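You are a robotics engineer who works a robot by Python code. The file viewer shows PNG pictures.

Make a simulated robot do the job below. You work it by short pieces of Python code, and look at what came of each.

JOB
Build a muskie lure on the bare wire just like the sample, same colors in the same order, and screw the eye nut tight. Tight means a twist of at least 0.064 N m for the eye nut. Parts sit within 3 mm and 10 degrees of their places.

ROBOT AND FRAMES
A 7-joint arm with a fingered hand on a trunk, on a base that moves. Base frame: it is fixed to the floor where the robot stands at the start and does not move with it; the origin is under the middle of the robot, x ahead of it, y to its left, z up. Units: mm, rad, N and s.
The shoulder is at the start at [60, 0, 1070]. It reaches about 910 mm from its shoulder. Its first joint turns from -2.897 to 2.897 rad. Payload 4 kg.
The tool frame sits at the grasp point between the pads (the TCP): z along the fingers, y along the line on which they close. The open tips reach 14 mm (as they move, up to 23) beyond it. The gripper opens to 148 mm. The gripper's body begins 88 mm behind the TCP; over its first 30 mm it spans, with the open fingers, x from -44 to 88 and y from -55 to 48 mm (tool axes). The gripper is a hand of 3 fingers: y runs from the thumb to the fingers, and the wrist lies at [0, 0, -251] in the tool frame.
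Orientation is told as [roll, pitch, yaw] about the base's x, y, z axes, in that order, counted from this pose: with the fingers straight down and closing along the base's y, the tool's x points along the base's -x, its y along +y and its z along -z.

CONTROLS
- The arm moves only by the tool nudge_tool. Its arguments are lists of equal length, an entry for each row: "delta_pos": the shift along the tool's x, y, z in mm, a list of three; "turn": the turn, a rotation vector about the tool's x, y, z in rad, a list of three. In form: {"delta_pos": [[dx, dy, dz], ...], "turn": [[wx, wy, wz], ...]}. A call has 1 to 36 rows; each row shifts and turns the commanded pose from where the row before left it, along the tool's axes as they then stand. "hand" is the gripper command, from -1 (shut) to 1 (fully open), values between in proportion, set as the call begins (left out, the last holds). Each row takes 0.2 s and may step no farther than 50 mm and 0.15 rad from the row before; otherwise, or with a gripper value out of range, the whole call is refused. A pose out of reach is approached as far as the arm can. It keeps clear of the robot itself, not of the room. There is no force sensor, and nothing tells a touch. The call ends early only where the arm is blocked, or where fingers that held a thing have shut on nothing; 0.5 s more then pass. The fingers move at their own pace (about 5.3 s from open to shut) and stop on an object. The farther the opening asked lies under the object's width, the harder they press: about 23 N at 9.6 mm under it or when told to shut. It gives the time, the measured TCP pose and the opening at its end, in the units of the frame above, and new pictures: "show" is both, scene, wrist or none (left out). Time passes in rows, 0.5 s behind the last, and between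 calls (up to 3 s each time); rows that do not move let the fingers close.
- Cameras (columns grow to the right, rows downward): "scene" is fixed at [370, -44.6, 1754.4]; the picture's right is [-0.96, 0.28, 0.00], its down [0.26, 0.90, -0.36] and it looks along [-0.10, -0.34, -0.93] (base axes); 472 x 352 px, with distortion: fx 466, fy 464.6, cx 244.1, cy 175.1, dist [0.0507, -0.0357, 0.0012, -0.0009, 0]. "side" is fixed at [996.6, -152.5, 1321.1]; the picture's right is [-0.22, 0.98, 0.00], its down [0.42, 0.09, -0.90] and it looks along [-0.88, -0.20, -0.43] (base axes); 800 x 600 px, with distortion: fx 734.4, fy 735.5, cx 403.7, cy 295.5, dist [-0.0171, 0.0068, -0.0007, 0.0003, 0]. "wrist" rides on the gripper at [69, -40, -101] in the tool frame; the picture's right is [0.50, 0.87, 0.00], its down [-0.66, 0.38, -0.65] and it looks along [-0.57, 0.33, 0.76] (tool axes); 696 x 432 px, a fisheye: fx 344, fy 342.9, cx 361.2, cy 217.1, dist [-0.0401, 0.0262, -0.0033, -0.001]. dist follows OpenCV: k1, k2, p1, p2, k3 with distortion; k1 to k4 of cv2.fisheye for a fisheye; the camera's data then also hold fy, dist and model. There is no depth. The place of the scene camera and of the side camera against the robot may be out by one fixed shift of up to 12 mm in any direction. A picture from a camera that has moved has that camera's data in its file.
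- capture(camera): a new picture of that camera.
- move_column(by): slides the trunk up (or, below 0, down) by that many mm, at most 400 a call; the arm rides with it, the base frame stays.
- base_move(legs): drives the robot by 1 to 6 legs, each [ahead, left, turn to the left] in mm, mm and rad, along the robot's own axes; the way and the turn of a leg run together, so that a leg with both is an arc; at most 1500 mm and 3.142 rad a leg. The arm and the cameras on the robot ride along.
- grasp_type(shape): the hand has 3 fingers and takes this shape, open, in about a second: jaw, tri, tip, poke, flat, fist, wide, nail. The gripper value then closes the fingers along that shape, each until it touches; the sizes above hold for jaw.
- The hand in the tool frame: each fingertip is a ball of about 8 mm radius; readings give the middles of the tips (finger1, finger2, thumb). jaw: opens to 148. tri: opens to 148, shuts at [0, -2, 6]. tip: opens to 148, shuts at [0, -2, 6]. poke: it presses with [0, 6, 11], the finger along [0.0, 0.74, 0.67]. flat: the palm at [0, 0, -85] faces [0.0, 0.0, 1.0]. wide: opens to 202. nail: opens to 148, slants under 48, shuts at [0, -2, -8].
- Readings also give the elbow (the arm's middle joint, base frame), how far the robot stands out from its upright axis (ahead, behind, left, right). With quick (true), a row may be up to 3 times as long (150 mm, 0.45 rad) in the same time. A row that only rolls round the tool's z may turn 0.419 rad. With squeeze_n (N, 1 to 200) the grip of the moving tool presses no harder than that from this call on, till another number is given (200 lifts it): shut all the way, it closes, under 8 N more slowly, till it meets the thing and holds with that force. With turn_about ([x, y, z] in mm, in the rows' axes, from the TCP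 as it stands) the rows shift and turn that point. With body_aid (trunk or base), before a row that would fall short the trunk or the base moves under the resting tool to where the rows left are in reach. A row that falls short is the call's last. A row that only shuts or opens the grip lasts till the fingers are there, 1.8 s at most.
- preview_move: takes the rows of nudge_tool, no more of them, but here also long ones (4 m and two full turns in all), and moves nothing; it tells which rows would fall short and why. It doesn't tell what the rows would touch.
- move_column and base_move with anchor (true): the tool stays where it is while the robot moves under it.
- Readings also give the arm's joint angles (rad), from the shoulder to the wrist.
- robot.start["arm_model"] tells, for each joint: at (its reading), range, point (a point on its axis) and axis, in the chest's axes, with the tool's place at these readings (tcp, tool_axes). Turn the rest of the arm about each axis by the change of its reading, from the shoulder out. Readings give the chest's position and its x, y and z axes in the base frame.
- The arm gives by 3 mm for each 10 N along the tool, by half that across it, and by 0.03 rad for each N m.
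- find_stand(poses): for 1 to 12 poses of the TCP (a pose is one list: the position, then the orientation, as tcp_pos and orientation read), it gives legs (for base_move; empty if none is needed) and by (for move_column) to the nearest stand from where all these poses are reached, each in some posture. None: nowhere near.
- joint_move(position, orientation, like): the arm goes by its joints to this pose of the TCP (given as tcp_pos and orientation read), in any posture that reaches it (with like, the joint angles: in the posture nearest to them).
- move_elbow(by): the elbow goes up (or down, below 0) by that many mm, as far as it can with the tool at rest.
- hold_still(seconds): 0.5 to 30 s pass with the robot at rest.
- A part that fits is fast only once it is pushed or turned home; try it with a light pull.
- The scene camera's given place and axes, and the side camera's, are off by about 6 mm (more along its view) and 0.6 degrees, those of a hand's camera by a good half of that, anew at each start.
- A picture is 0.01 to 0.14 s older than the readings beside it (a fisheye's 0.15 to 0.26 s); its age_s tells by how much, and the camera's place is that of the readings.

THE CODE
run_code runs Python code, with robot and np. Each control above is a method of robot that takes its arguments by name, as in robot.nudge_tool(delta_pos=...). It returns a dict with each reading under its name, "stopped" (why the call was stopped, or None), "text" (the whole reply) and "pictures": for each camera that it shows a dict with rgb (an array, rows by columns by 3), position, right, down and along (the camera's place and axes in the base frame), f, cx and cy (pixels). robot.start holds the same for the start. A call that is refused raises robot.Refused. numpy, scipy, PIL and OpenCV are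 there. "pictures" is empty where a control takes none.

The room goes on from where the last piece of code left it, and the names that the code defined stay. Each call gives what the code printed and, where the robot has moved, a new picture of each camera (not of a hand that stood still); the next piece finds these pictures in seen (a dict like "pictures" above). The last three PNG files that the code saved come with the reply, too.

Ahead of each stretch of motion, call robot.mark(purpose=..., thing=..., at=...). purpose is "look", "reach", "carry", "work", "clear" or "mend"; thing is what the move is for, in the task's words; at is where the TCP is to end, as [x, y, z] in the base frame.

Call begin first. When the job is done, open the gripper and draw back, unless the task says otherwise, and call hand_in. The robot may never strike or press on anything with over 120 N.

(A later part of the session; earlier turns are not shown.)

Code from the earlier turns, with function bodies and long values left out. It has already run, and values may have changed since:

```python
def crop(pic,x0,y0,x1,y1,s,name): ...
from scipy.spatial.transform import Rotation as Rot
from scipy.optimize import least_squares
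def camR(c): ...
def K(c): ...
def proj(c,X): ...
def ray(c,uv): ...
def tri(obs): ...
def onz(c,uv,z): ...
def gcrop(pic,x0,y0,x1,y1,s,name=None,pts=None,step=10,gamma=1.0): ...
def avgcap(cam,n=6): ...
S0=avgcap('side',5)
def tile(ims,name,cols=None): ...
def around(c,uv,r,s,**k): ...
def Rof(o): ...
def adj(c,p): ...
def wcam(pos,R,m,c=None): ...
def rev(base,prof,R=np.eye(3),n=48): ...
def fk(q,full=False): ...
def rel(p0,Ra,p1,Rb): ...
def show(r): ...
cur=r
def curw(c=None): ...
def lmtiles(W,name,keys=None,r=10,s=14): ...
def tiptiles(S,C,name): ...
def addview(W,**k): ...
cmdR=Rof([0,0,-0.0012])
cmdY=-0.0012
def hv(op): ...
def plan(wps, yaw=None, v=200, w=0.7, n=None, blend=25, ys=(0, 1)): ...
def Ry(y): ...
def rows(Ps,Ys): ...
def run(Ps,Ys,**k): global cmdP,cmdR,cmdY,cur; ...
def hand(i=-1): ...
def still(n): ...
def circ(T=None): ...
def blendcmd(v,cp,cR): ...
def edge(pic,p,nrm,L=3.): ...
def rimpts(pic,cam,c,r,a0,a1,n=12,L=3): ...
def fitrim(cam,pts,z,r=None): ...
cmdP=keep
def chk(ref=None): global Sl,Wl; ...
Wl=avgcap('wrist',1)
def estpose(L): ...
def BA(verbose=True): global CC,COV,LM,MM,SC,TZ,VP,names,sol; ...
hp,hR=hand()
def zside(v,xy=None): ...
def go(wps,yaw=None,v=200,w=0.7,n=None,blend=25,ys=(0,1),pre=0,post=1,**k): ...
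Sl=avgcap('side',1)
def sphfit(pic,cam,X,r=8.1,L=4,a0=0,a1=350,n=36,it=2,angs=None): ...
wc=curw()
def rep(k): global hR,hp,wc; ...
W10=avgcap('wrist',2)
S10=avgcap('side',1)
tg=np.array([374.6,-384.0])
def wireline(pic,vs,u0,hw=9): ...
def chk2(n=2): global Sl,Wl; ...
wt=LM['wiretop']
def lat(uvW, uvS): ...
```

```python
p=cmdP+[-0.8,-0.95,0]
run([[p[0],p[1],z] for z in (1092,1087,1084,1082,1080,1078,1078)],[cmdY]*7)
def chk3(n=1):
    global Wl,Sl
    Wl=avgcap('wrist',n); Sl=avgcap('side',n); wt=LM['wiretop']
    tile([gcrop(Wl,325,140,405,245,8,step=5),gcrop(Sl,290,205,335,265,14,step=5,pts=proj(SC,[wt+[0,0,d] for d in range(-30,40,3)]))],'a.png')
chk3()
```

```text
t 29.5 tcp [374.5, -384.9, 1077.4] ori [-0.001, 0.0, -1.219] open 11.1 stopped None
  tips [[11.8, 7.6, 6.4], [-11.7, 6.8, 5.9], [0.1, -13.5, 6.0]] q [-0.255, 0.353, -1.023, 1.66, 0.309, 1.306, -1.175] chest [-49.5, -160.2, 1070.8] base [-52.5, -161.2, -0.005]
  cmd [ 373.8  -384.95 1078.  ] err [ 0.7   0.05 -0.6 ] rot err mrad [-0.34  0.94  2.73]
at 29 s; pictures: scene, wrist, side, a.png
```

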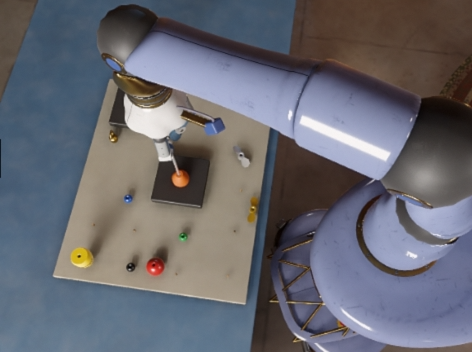

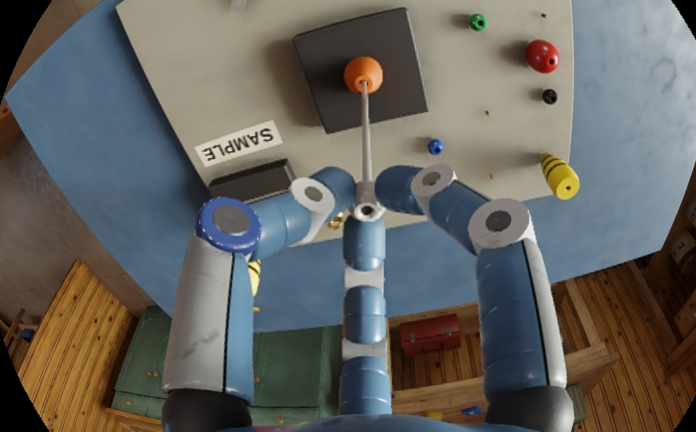

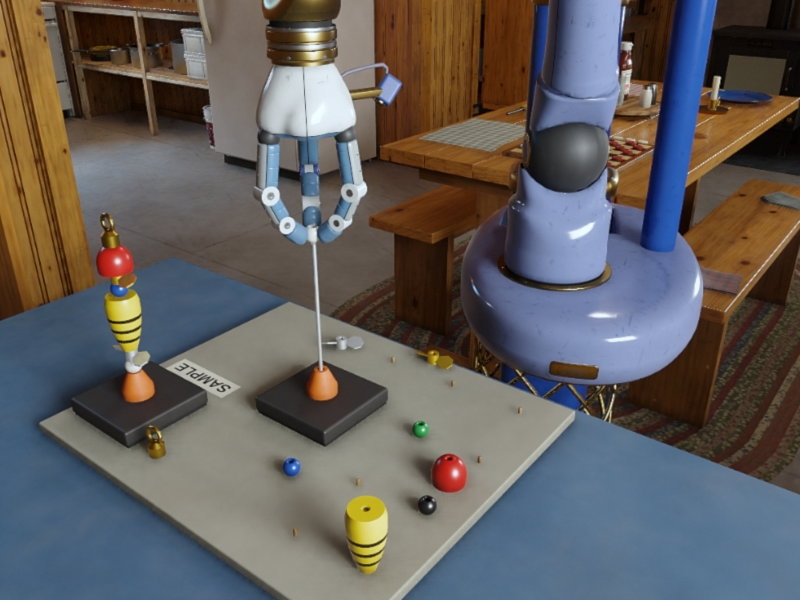

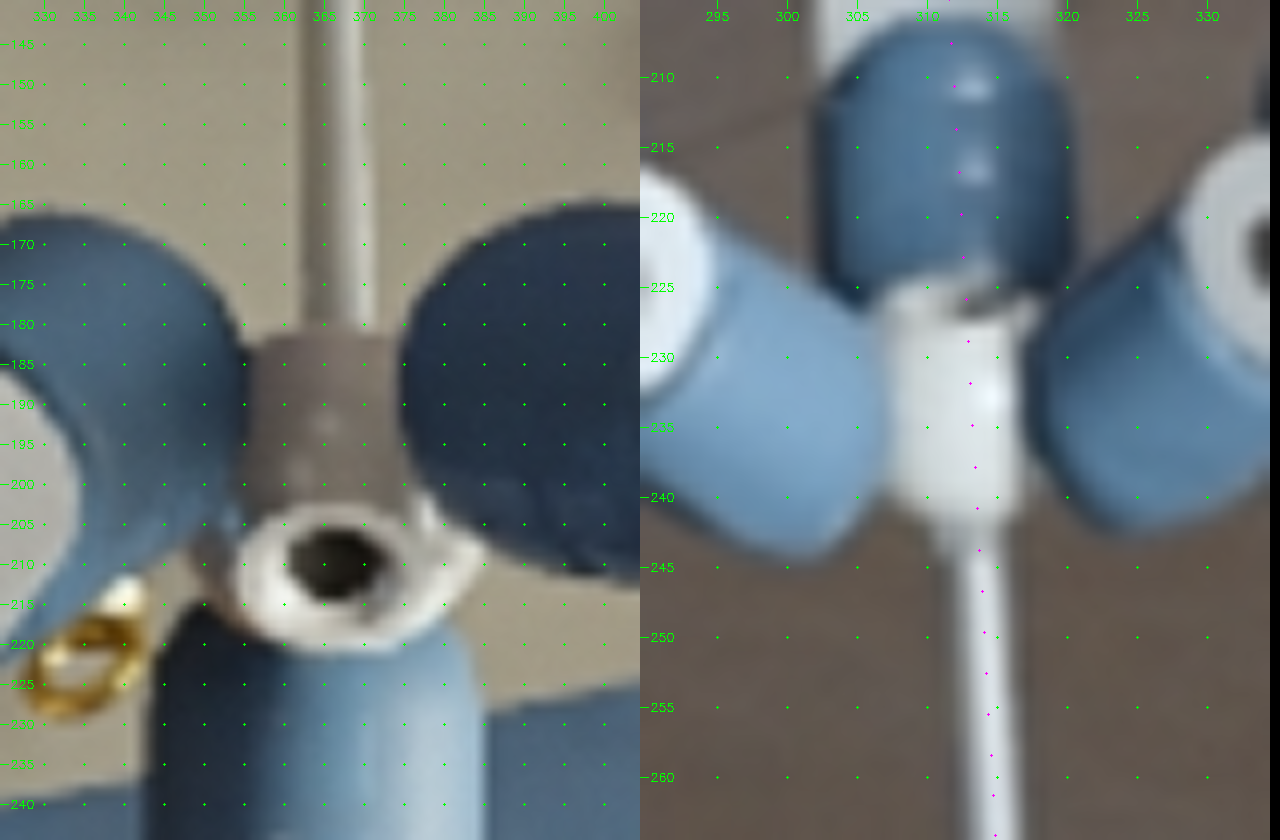

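```python
go([[cmdP[0]-.1,cmdP[1]+.2,1062]],n=3,post=0)
assert cur['tcp_pos'][2]-cmdP[2]<2.2
go([[cmdP[0],cmdP[1],1000]],n=5,post=0)
robot.mark(purpose='clear',thing='white bead',at=[374,-385,1000])
run(*still(1),hand=hv(32))
W11=avgcap('wrist',2); Sl=avgcap('side',1); 
tile([gcrop(W11,280,100,450,430,3),gcrop(Sl,250,190,385,420,4)],'b.png'); lmtiles(W11,'a.png',r=14,s=10)
```

```text
t 30.3 tcp [375.2, -385.1, 1061.3] ori [-0.001, 0.0, -1.219] open 11.1 stopped None
  tips [[11.8, 7.6, 6.4], [-11.7, 6.8, 5.9], [0.1, -13.5, 6.0]] q [-0.248, 0.365, -1.009, 1.695, 0.321, 1.262, -1.185] chest [-49.5, -160.2, 1070.8] base [-52.5, -161.2, -0.005]
  cmd [ 373.7  -384.75 1062.  ] err [ 1.5  -0.35 -0.7 ] rot err mrad [-0.34  0.94  2.73]
t 31.7 tcp [373.3, -383.6, 1000.4] ori [-0.001, 0.0, -1.219] open 11.1 stopped None
  tips [[11.8, 7.6, 6.4], [-11.7, 6.8, 5.9], [0.1, -13.5, 6.0]] q [-0.218, 0.44, -0.974, 1.817, 0.403, 1.103, -1.251] chest [-49.8, -159.2, 1070.0] base [-52.5, -161.2, -0.005]
  cmd [ 373.7  -384.75 1000.  ] err [-0.4   1.15  0.4 ] rot err mrad [-0.34  0.94  2.73]
t 33.1 tcp [373.2, -383.6, 1000.8] ori [-0.001, 0.0, -1.219] open 32.3 stopped None
  tips [[20.2, 12.7, 5.4], [-21.3, 12.8, 6.4], [-0.5, -23.8, 4.5]] q [-0.218, 0.438, -0.974, 1.817, 0.403, 1.101, -1.251] chest [-49.9, -159.3, 1070.0] base [-52.5, -161.2, -0.005]
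  cmd [ 373.7  -384.75 1000.  ] err [-0.5   1.15  0.8 ] rot err mrad [-0.34  0.94  2.73]
at 33 s; pictures: scene, wrist, side, b.png, a.png
```

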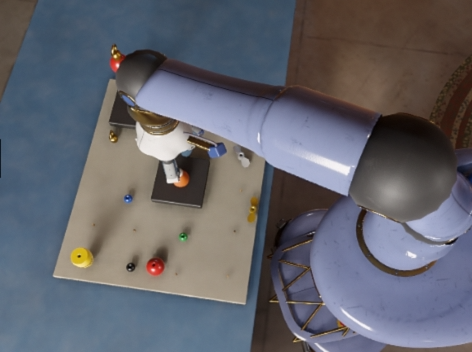

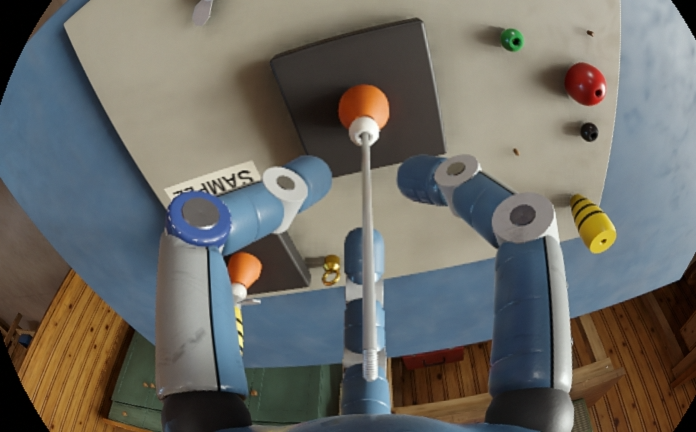

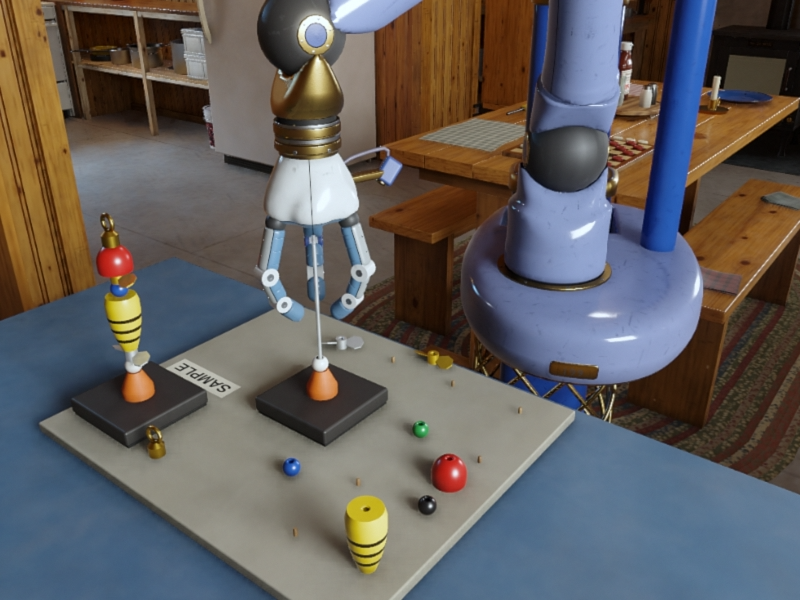

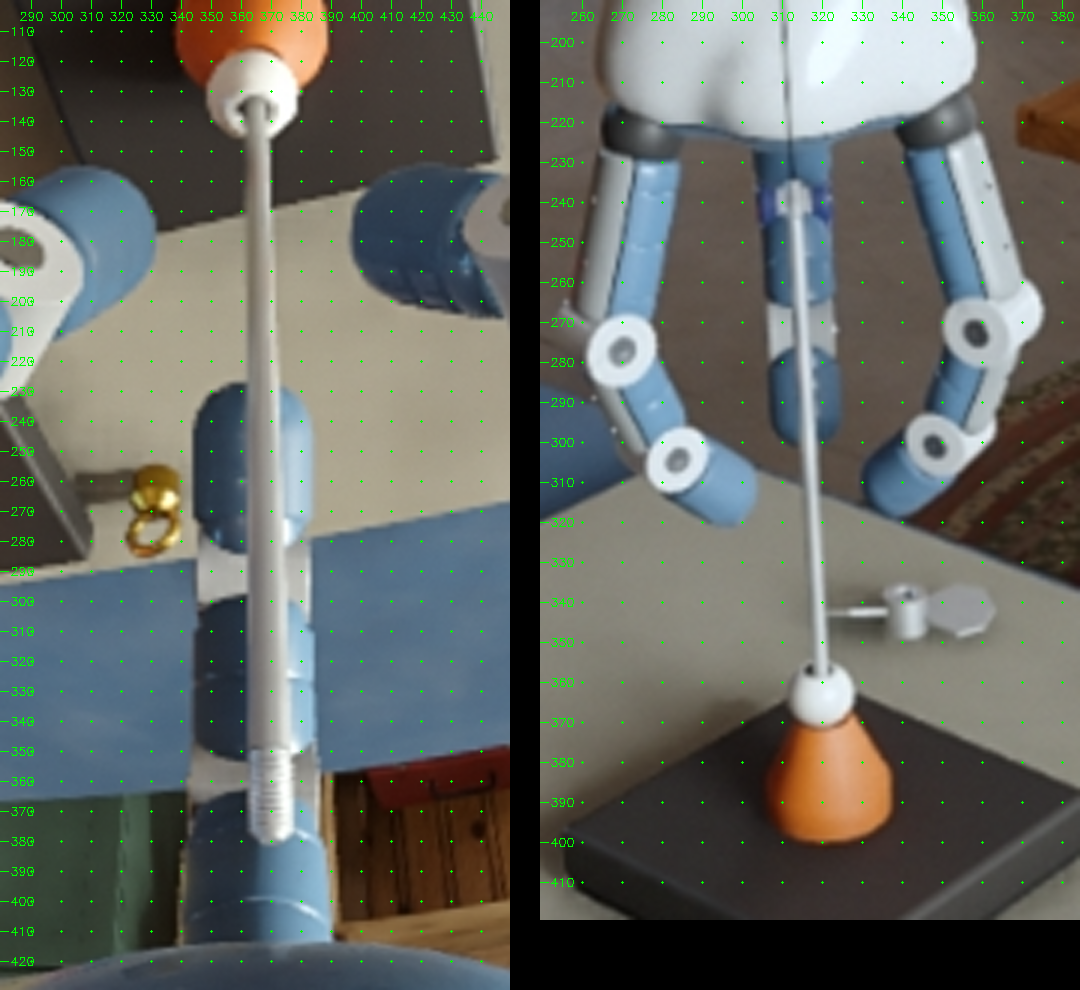

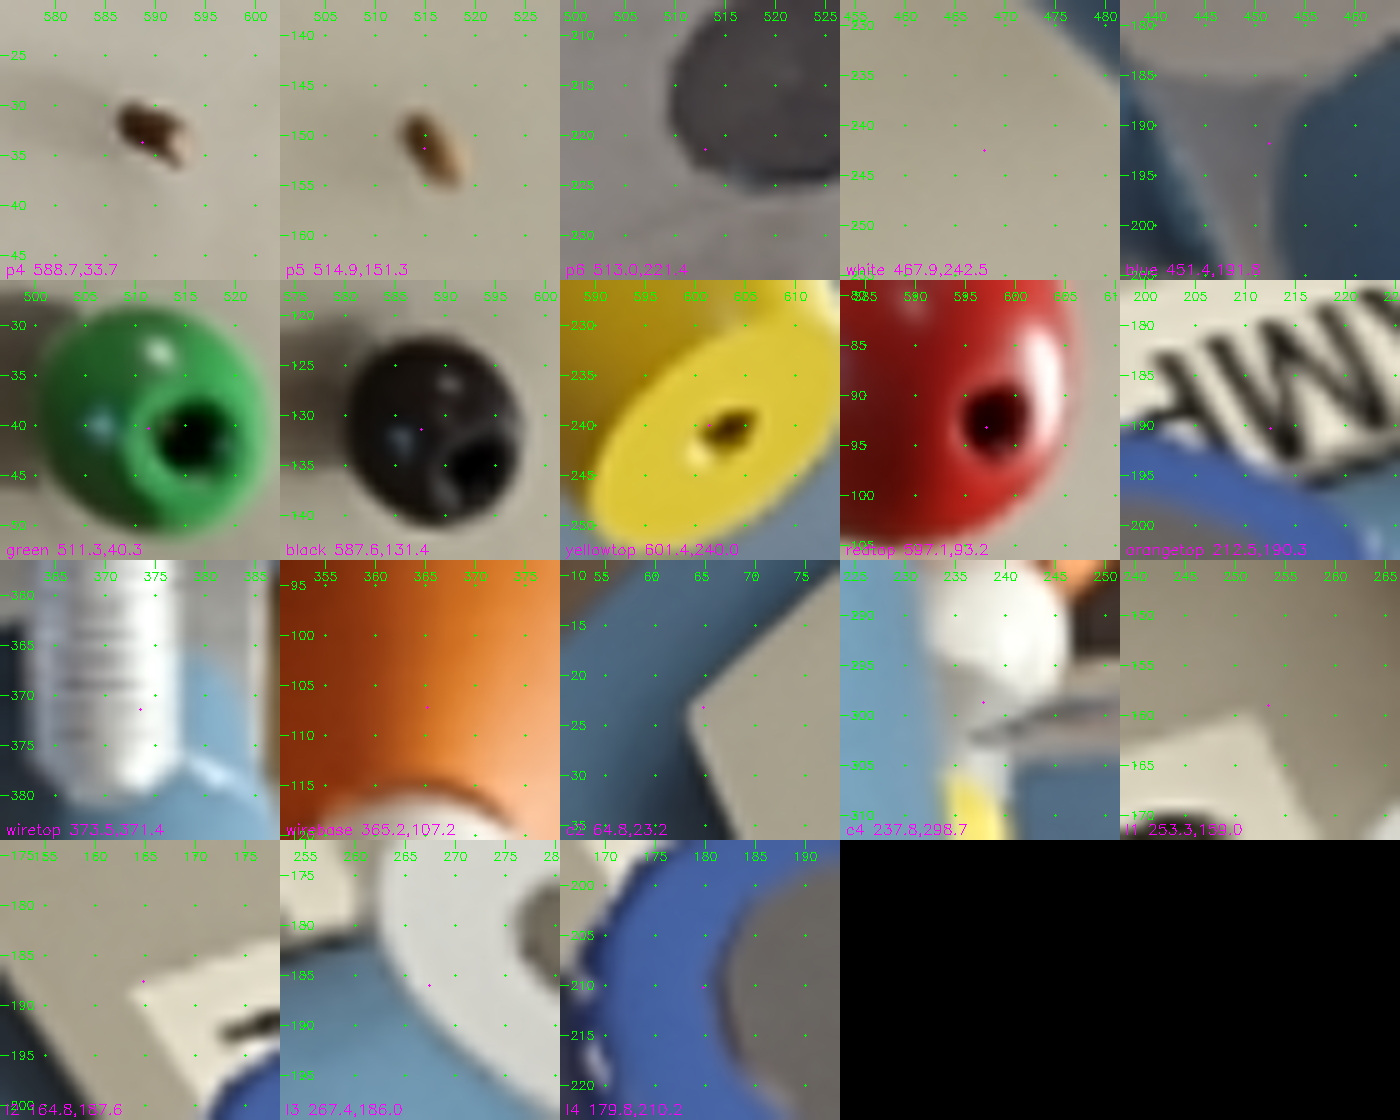

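```python
addview({'p4':(590,32.9),'p5':(515.8,151.5),'green':(511.8,39.7),'black':(588.9,131.8),'yellowtop':(602.9,240.9),'redtop':(598.5,93),'wiretop':(369.6,378.3),'c2':(62.7,23.4),'l1':(251.9,159.7),'l2':(162.8,188.6)})
robot.mark(purpose='reach',thing='silver prop',at=[245.5,-402,892])
s=LM['silvertop']
go([[335,-396,1002],[s[0]+8,s[1],1002],[s[0],s[1],960],[s[0],s[1],915]],np.radians(-54),v=150,blend=[15,40,15],ys=(.3,.95),post=2)
W12=avgcap('wrist',3); S12=avgcap('side',1)
lmtiles(W12,'a.png',r=16,s=10); gcrop(W12,280,110,450,240,8,'b.png')
```

```text
t 35.4 tcp [245.4, -402.0, 915.5] ori [0.0, -0.001, -0.943] open 32.4 stopped None
  tips [[20.2, 12.7, 5.4], [-21.3, 12.8, 6.4], [-0.5, -23.8, 4.5]] q [-0.052, 0.323, -0.955, 2.251, 0.398, 0.738, -1.806] chest [-50.6, -159.7, 1069.5] base [-52.5, -161.2, -0.005]
  cmd [ 245.41 -402.2   915.  ] err [-0.01  0.2   0.5 ] rot err mrad [-0.81 -0.59 -0.52]
at 35 s; pictures: scene, wrist, side, a.png, b.png
```

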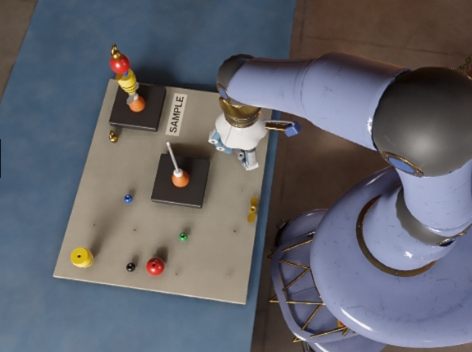

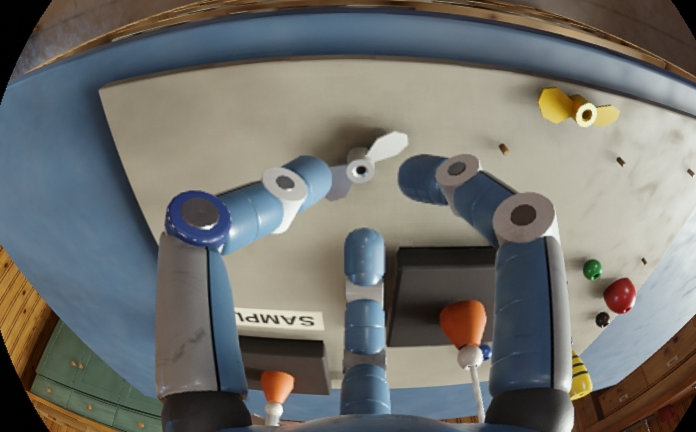

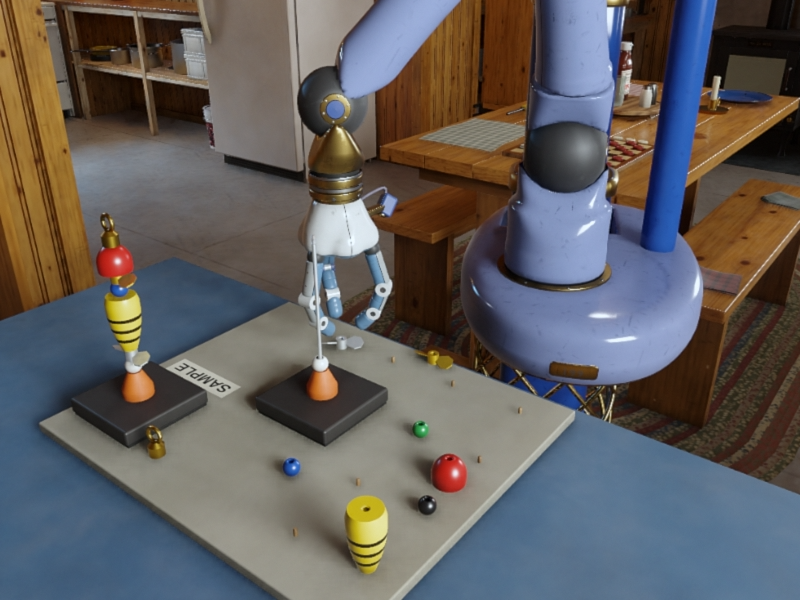

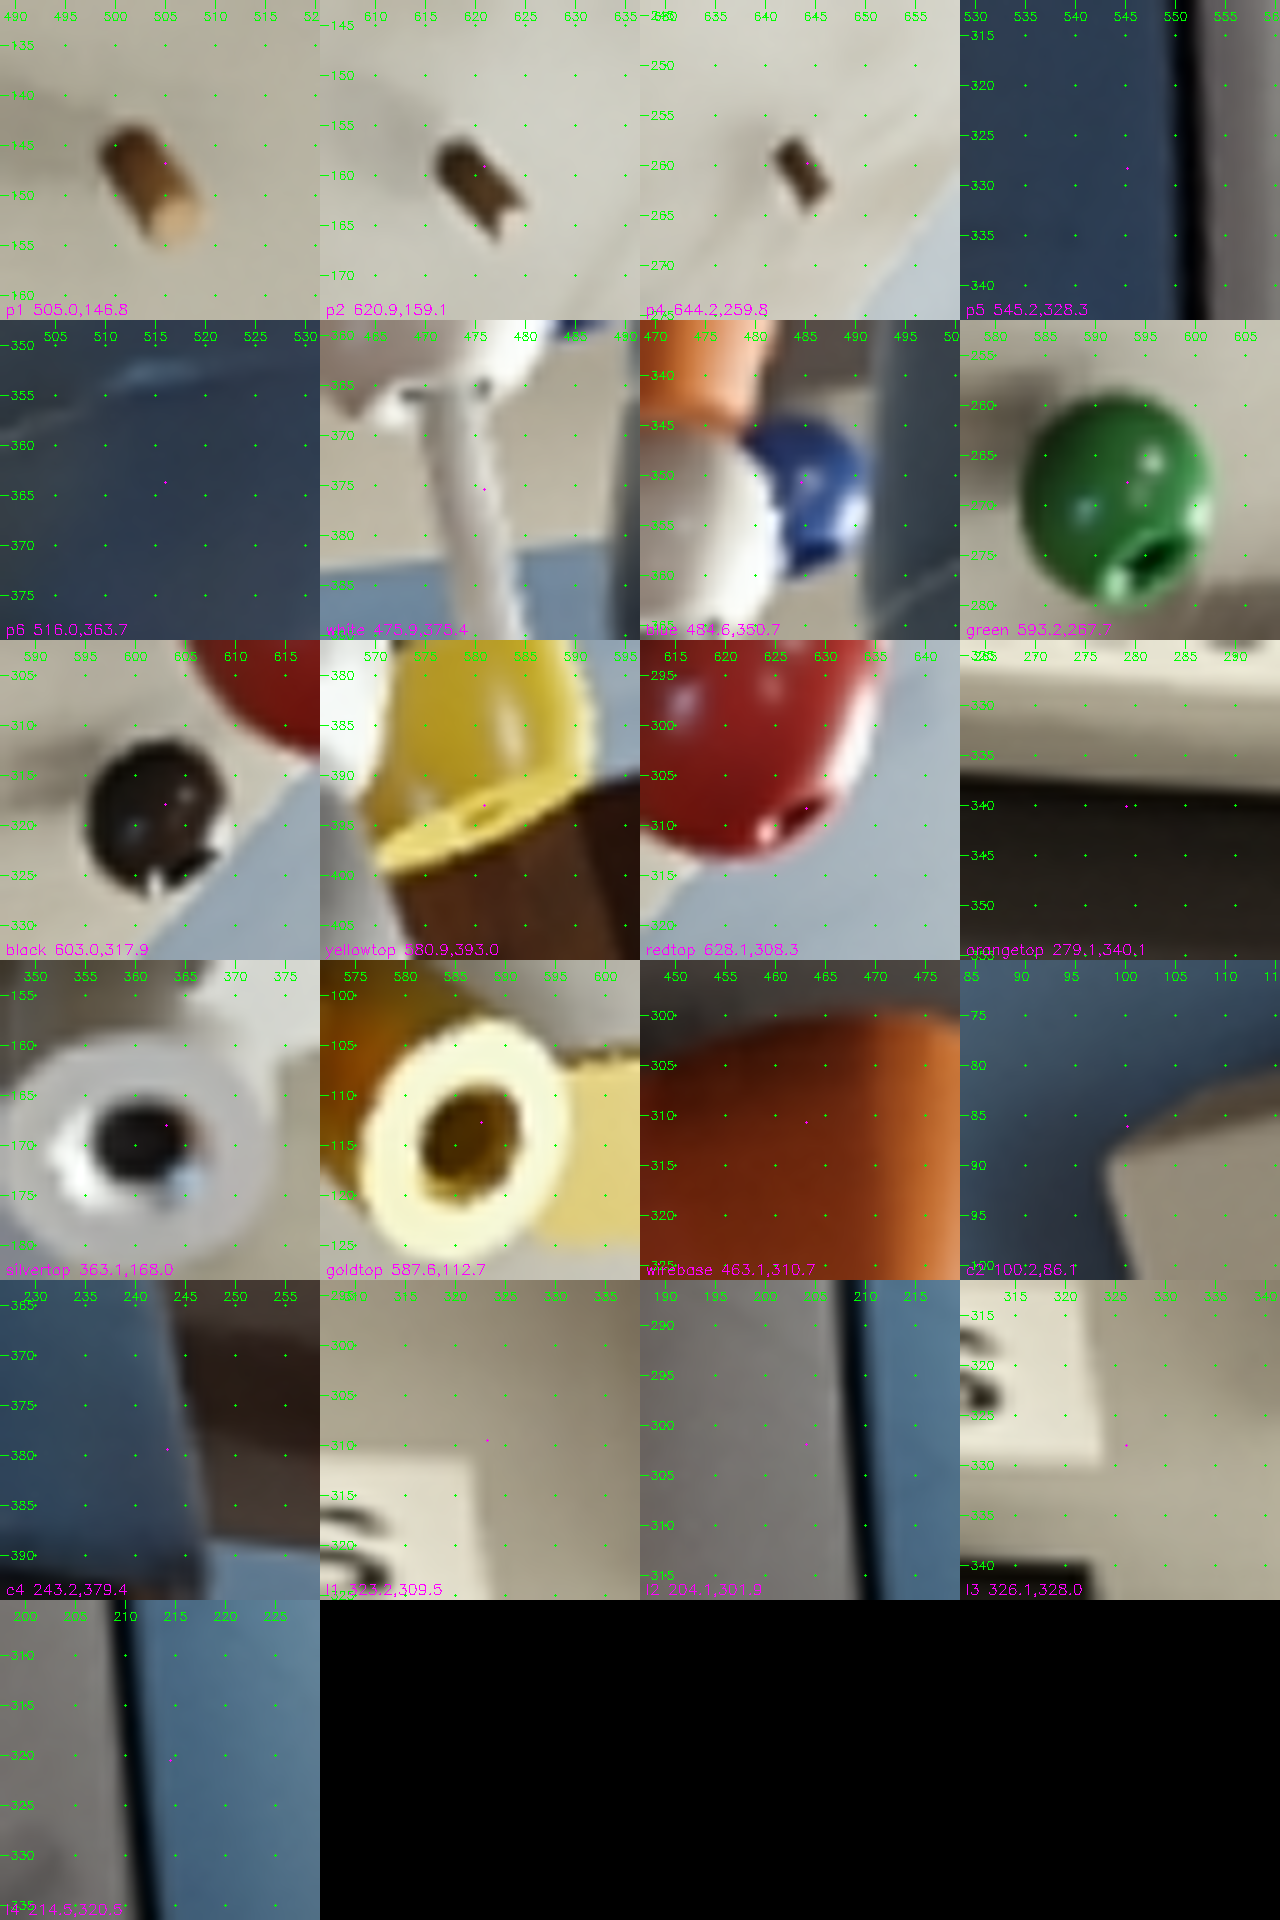

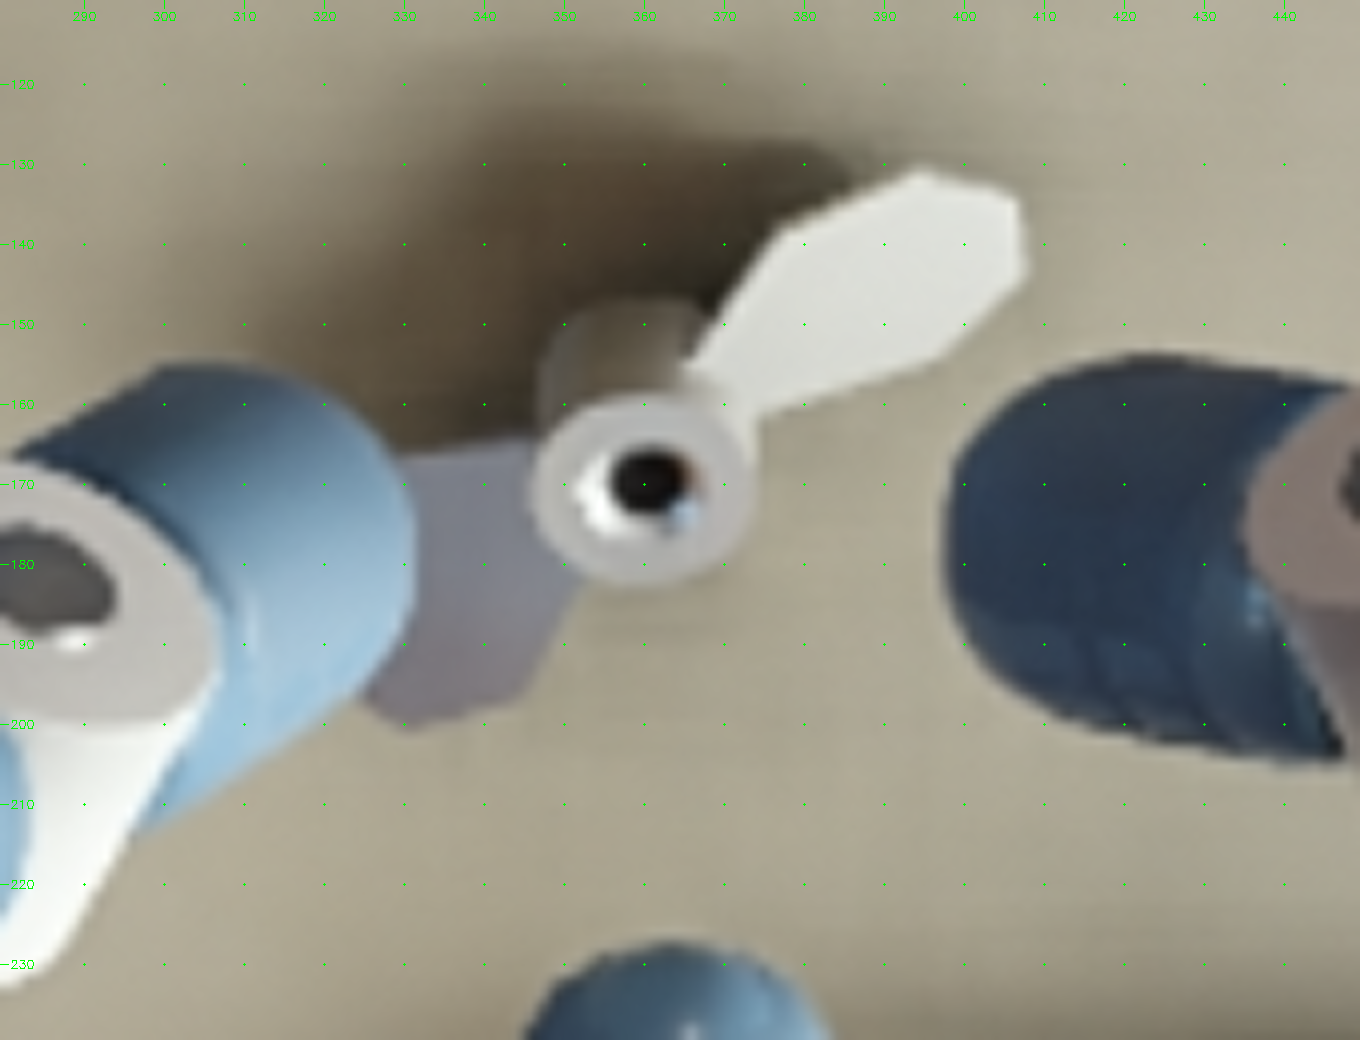

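```python
addview({'p1':(503.7,149.2),'p2':(620.7,161.5),'p4':(643.7,261.1),'green':(592,269.4),'black':(602,319.3),'blue':(483.2,352.3),'redtop':(627.1,309.4),'silvertop':(360,170.9),'goldtop':(586.2,114.8),'c2':(97.7,89.4),'l1':(321.6,311.5),'l3':(323.9,330.2)})
BA(['wiretop','silvertop','goldtop','c2']); rep('silvertop'); s=LM['silvertop']; wt=LM['wiretop']
for a,b in [((376.8,138.2),(352.3,335.7)),((394.5,130.5),(358.3,336.2)),((406.5,134.3),(362,338.8)),((408,144),(363.8,341.8)),((397.5,153.8),(360.7,346.2)),((381,159.5),(354,347.6))]:
    X,e=tri([(wc,a),(SC,b)]); print(X-s,e)
def prop(c,az,pitch=30,hc=6.2,W=8.,R=np.eye(3)):
    out=np.array([(5,-3),(13,-W),(21,-W*.9),(26,-3),(26,3),(21,W*.9),(13,W),(5,3)]); out=np.concatenate([np.linspace(out[i],out[i+1],6,endpoint=False) for i in range(7)])
    B=np.c_[out[:,0],out[:,1]*np.cos(np.radians(pitch)),out[:,1]*np.sin(np.radians(pitch))-hc+.5]
    B=np.r_[B,B*[-1,-1,1]]@Rot.from_euler('z',az,degrees=True).as_matrix().T
    return np.r_[B,rev([0,0,0],[(0,6.3),(-12.5,6.3)],n=24)]@R.T+c
Q=prop(s,104); G=prop(LM['goldtop'],65)
tile([gcrop(W12,310,120,420,210,7,pts=proj(wc,Q)),gcrop(S0,315,322,370,362,14,pts=proj(SC,Q)),gcrop(W12,525,70,635,150,7,pts=proj(wc,G)),gcrop(S0,406,338,461,378,14,pts=proj(SC,G))],'a.png',2)
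```

```text
cost 213.52584728781602 309
side [-7.27 -5.25 -4.76] [ 2.52 -4.89 -0.28] scene [-17.08  -6.92  -0.57] [12.56  6.81 -6.26] 
mount [ 4.76 -4.67 -2.79] [-4.24 -0.54 -0.24] sd [0.35 0.38 1.04] tz 0.12168416700429165
 view [-0.33  1.27 -0.85] [ 1.67 -0.43 -0.05]
silvertop [ 245.23 -402.47  884.71] [0.47 0.43 1.11]
goldtop [ 255.92 -287.03  884.78] [0.53 0.48 1.11]
wiretop [ 374.95 -383.   1067.69] [0.51 0.46 1.08]
c2 [ 140.47 -509.88  871.9 ] [0.5  0.51 1.11]
  outlier W1 wirebase [2.88 1.6 ]
  outlier tS4 0 [-3.19 -0.5 ]
hand [ 245.07 -400.73  914.65] -cmd [-0.34  1.47 -0.35] rot [ 0.86 -1.02 -0.58] | silvertop -hand [  0.16  -1.74 -29.93] tool [-1.51 -0.94 29.93]
[-11.43  12.2   -2.09] [1.2, 1.2]
[-11.81  20.3   -2.05] [1.7, 1.7]
[-7.82 25.28 -2.71] [0.9, 0.9]
[-2.99 26.45 -3.64] [1.4, 1.4]
[ 1.57 21.72 -7.26] [3.4, 3.4]
[ 2.57 13.26 -9.44] [3.7, 3.7]
at 35 s; pictures: a.png
```

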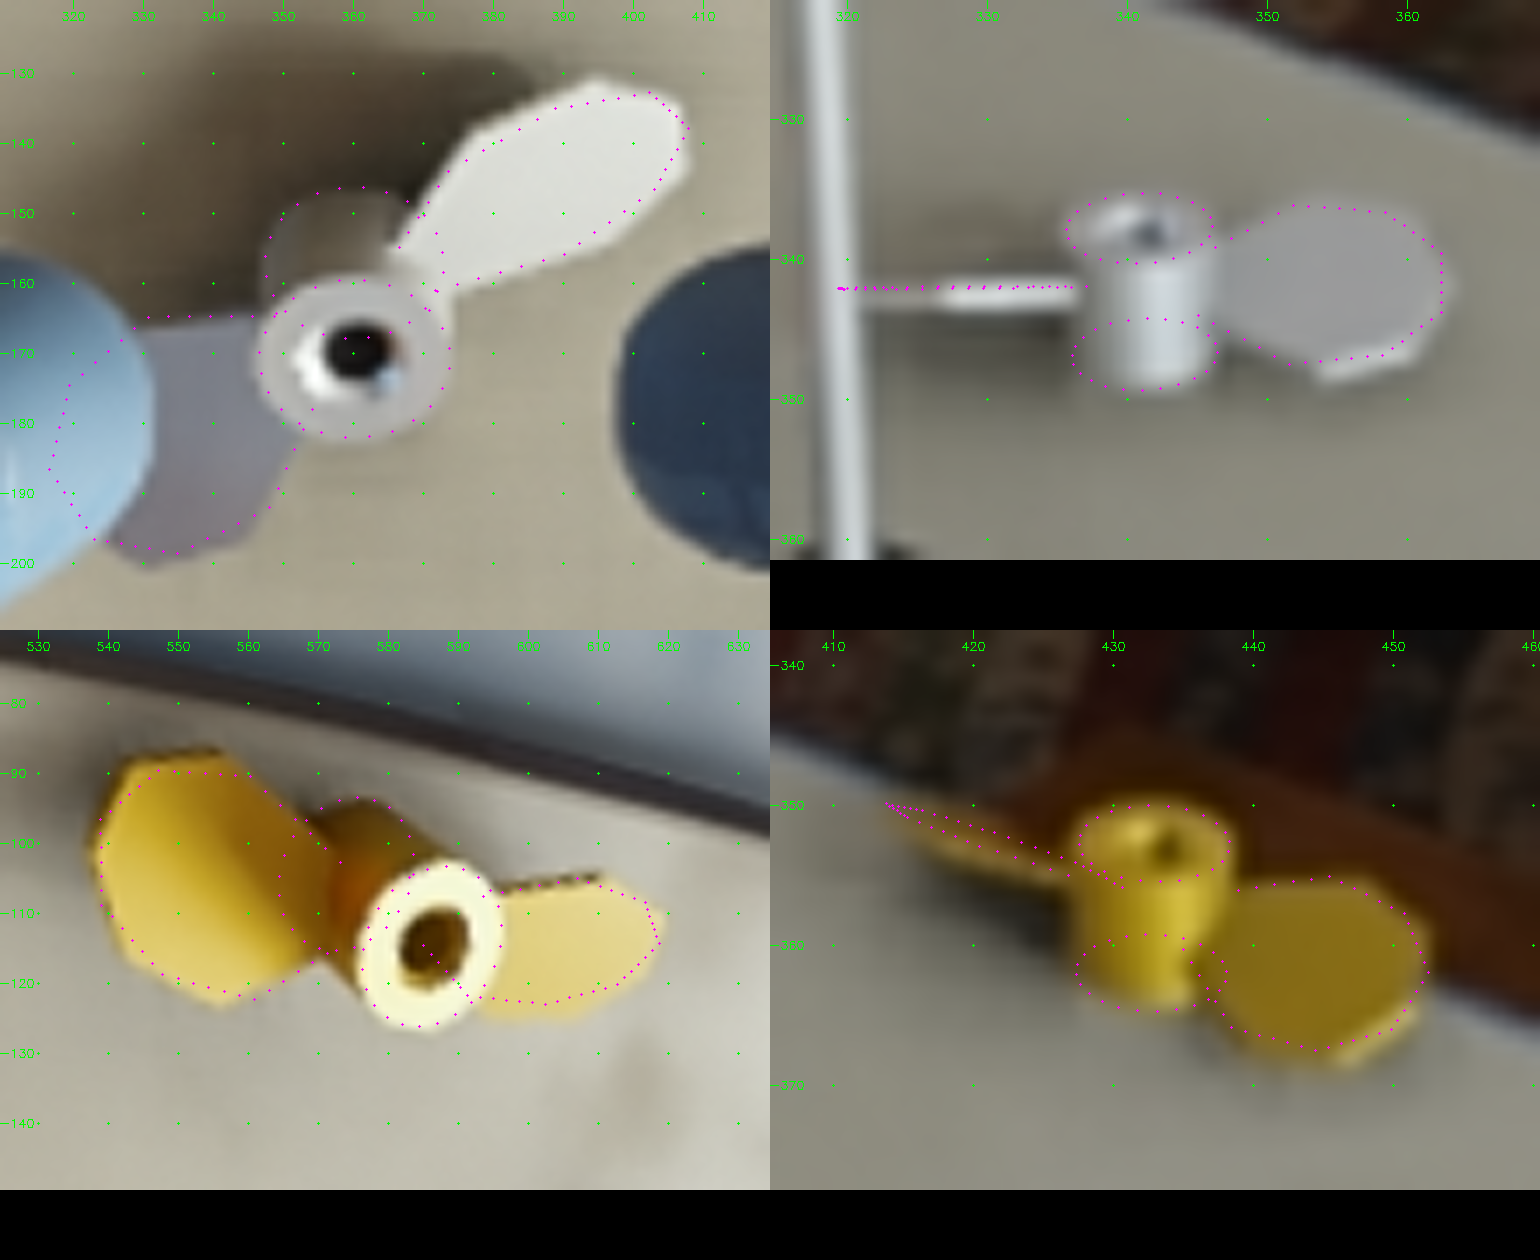

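```python
from matplotlib.path import Path
```

```text
Traceback (most recent call last):
  File "code41", line 2, in <module>
    from matplotlib.path import Path
ModuleNotFoundError: No module named 'matplotlib'
at 35 s; pictures: none, as the robot has not moved
```

```python
xs=np.linspace(5,26,43); hw=np.interp(xs,[5,13,21,26],[3,8.7,8.3,3.5])
B=np.array([(x,t*h*.866,t*h*.5-5.7) for x,h in zip(xs,hw) for t in np.linspace(-1,1,31)]); B=np.r_[B,B*[-1,-1,1]]
def hmin(ang,r,rb=8):
    h=-20
    for d in np.arange(0,14,1.):
        c=(r+d)*np.array([np.cos(np.radians(ang)),np.sin(np.radians(ang))]); q=rb**2-((B[:,:2]-c)**2).sum(1)
        if (q>0).any(): h=max(h,(B[q>0,2]+np.sqrt(q[q>0])).max()-d*.6)
    return round(h,1)
for a in range(-30,12,3): print(a,[[hmin(a+k,r) for k in(0,60,120)] for r in(13,15,18)])
```

```text
-30 [[np.float64(-0.2), np.float64(6.4), -20], [np.float64(-0.8), np.float64(6.6), -20], [np.float64(-1.7), np.float64(6.4), -20]]
-27 [[np.float64(0.1), np.float64(6.4), -20], [np.float64(-0.4), np.float64(6.6), -20], [np.float64(-1.2), np.float64(6.2), -20]]
-24 [[np.float64(0.5), np.float64(6.3), -20], [np.float64(0.0), np.float64(6.5), -20], [np.float64(-0.7), np.float64(6.0), -20]]
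-21 [[np.float64(0.8), np.float64(6.1), -20], [np.float64(0.4), np.float64(6.3), -20], [np.float64(-0.2), np.float64(5.7), -20]]
-18 [[np.float64(1.2), np.float64(5.8), -20], [np.float64(0.9), np.float64(6.0), -20], [np.float64(0.3), np.float64(5.2), -20]]
-15 [[np.float64(1.6), np.float64(5.5), -20], [np.float64(1.3), np.float64(5.6), -20], [np.float64(0.8), np.float64(4.7), -20]]
-12 [[np.float64(2.0), np.float64(5.1), -20], [np.float64(1.7), np.float64(5.1), -20], [np.float64(1.4), np.float64(4.0), -20]]
-9 [[np.float64(2.4), np.float64(4.6), -20], [np.float64(2.2), np.float64(4.5), -20], [np.float64(1.9), np.float64(3.1), -20]]
-6 [[np.float64(2.8), np.float64(4.0), np.float64(-6.7)], [np.float64(2.6), np.float64(3.7), -20], [np.float64(2.4), np.float64(1.6), -20]]
-3 [[np.float64(3.1), np.float64(3.2), np.float64(-5.2)], [np.float64(3.1), np.float64(2.5), -20], [np.float64(3.0), -20, -20]]
0 [[np.float64(3.5), np.float64(2.3), np.float64(-4.2)], [np.float64(3.5), np.float64(0.9), np.float64(-6.7)], [np.float64(3.5), -20, -20]]
3 [[np.float64(3.9), np.float64(1.2), np.float64(-3.5)], [np.float64(4.0), -20, np.float64(-5.3)], [np.float64(4.1), -20, -20]]
6 [[np.float64(4.3), np.float64(-0.6), np.float64(-2.9)], [np.float64(4.4), -20, np.float64(-4.3)], [np.float64(4.6), -20, np.float64(-7.1)]]
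9 [[np.float64(4.7), -20, np.float64(-2.5)], [np.float64(4.9), -20, np.float64(-3.6)], [np.float64(5.2), -20, np.float64(-5.6)]]
at 35 s; pictures: none, as the robot has not moved
```

```python
go([[cmdP[0]+.1,cmdP[1]-1.5,893.7]],np.radians(-49),n=3,post=2,hand=hv(22))
W13=avgcap('wrist',2); S13=avgcap('side',2)
def locate(pic,obs):
    # hand pose from landmarks in a wrist picture, held loosely to the commanded pose
    ks=list(obs); X=np.array([LM[k] for k in ks]); U=np.array([obs[k] for k in ks]); p0=(cmdP+cur['tcp_pos'])/2
    f=lambda x:np.r_[((proj(wcam(p0+x[:3],Rot.from_rotvec(x[3:]*1e-3).as_matrix()@cmdR,MM),X)-U)/.4).ravel(),x/[1,1,1,3,3,4]]
    s=least_squares(f,np.zeros(6)); global hp,hR,wc
    hp=p0+s.x[:3];hR=Rot.from_rotvec(s.x[3:]*1e-3).as_matrix()@cmdR;wc=wcam(hp,hR,MM); print('hand',hp,'-cmd',hp-cmdP,'rot',s.x[3:],'res',np.abs(s.fun[:-6]).max())
lmtiles(W13,'b.png',keys=['p1','p2','green','silvertop','goldtop','c2','l1','l3'],r=16,s=10)
tile([gcrop(W13,300,140,430,260,6),gcrop(S13,310,305,375,360,12)],'a.png')
```

```text
t 36.5 tcp [245.6, -403.5, 893.7] ori [-0.001, 0.0, -0.852] open 22.7 stopped None
  tips [[13.7, 8.7, 5.3], [-15.1, 8.7, 4.9], [0.4, -18.3, 5.0]] q [0.033, 0.374, -0.869, 2.262, 0.456, 0.684, -1.948] chest [-50.7, -159.5, 1069.5] base [-52.5, -161.2, -0.005]
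  cmd [ 245.51 -403.7   893.7 ] err [0.09 0.2  0.  ] rot err mrad [-0.66  0.75  3.21]
at 37 s; pictures: scene, wrist, side, b.png, a.png
```

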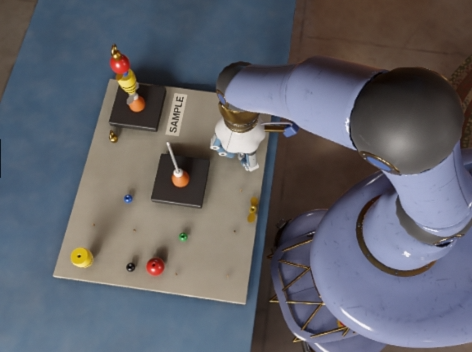

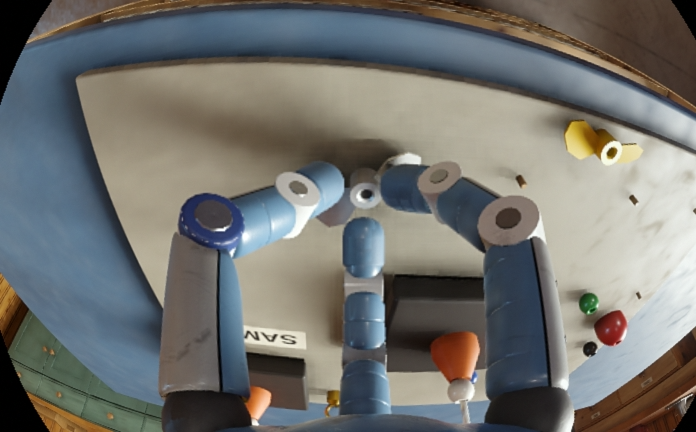

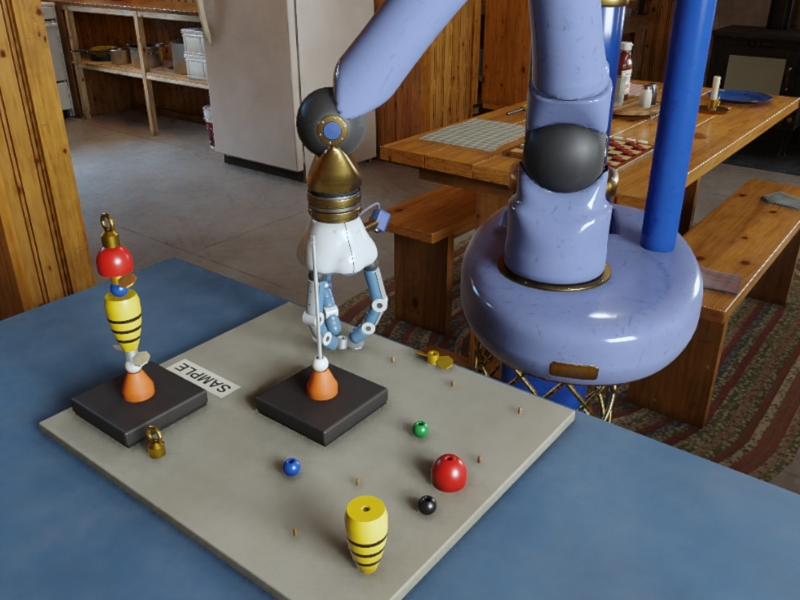

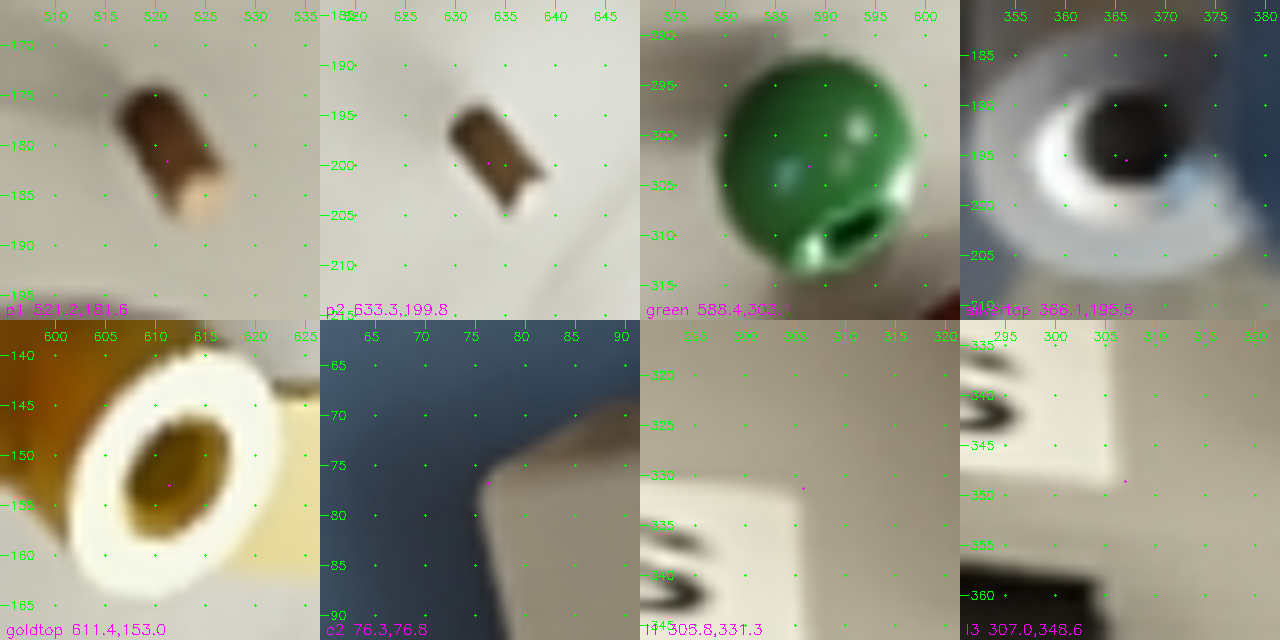

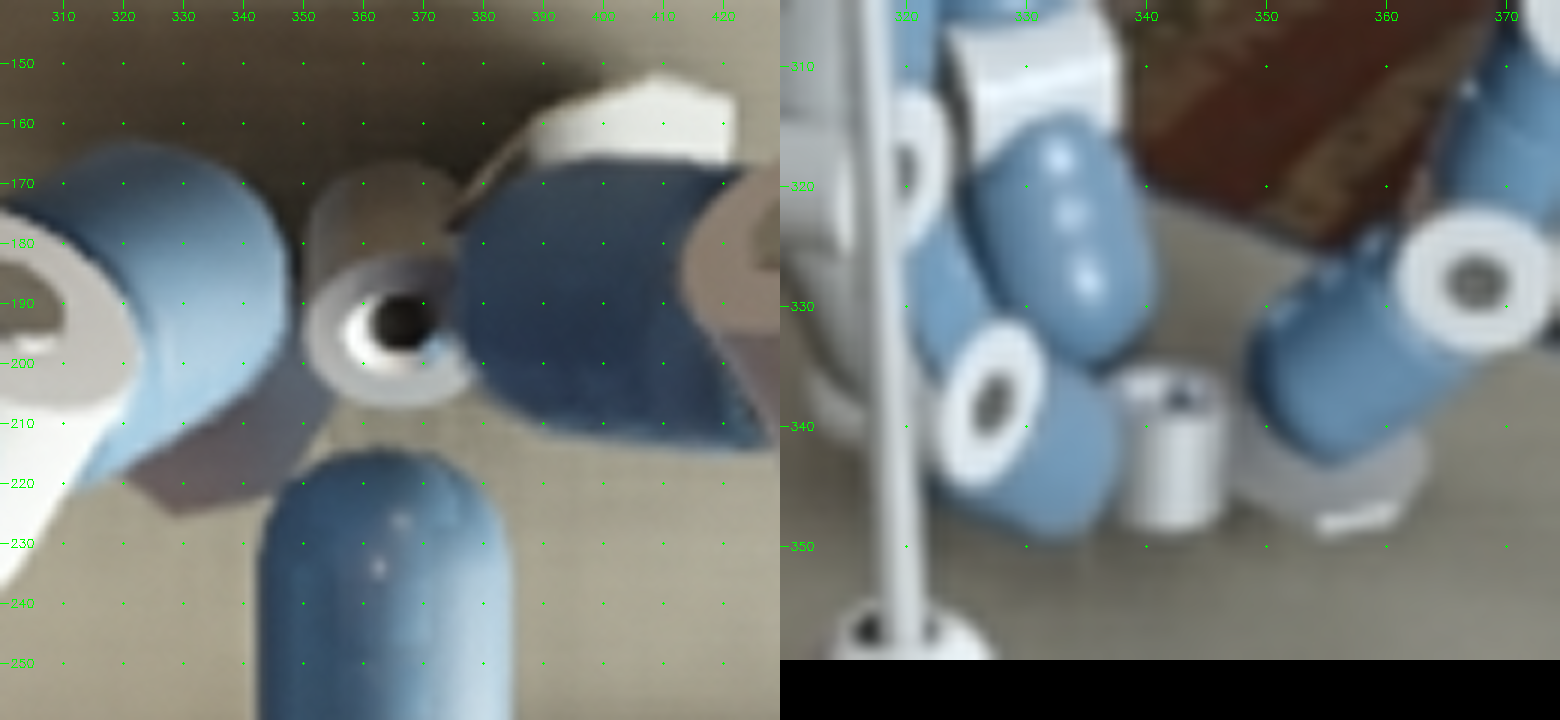

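```python
p=cmdP+[0.2,0.8,0]
run([p]*4,[cmdY]*4,hand=-1,squeeze_n=6)
print(circ())
W14=avgcap('wrist',1); S14=avgcap('side',1)
tile([gcrop(W14,300,140,430,260,6),gcrop(S14,310,305,375,360,12)],'a.png')
```

```text
t 38.5 tcp [245.3, -400.9, 895.5] ori [-0.001, 0.0, -0.852] open 5.2 stopped None
  tips [[7.7, 4.1, 5.5], [-5.6, 3.3, 4.9], [0.3, -8.0, 3.8]] q [0.026, 0.368, -0.871, 2.264, 0.452, 0.688, -1.941] chest [-50.7, -159.4, 1069.5] base [-52.5, -161.2, -0.005]
  cmd [ 245.71 -402.9   893.7 ] err [-0.41  2.    1.8 ] rot err mrad [-0.66  0.75  3.21]
(array([ 1.29, -0.29]), np.float64(7.770598236943388))
at 39 s; pictures: scene, wrist, side, a.png
```

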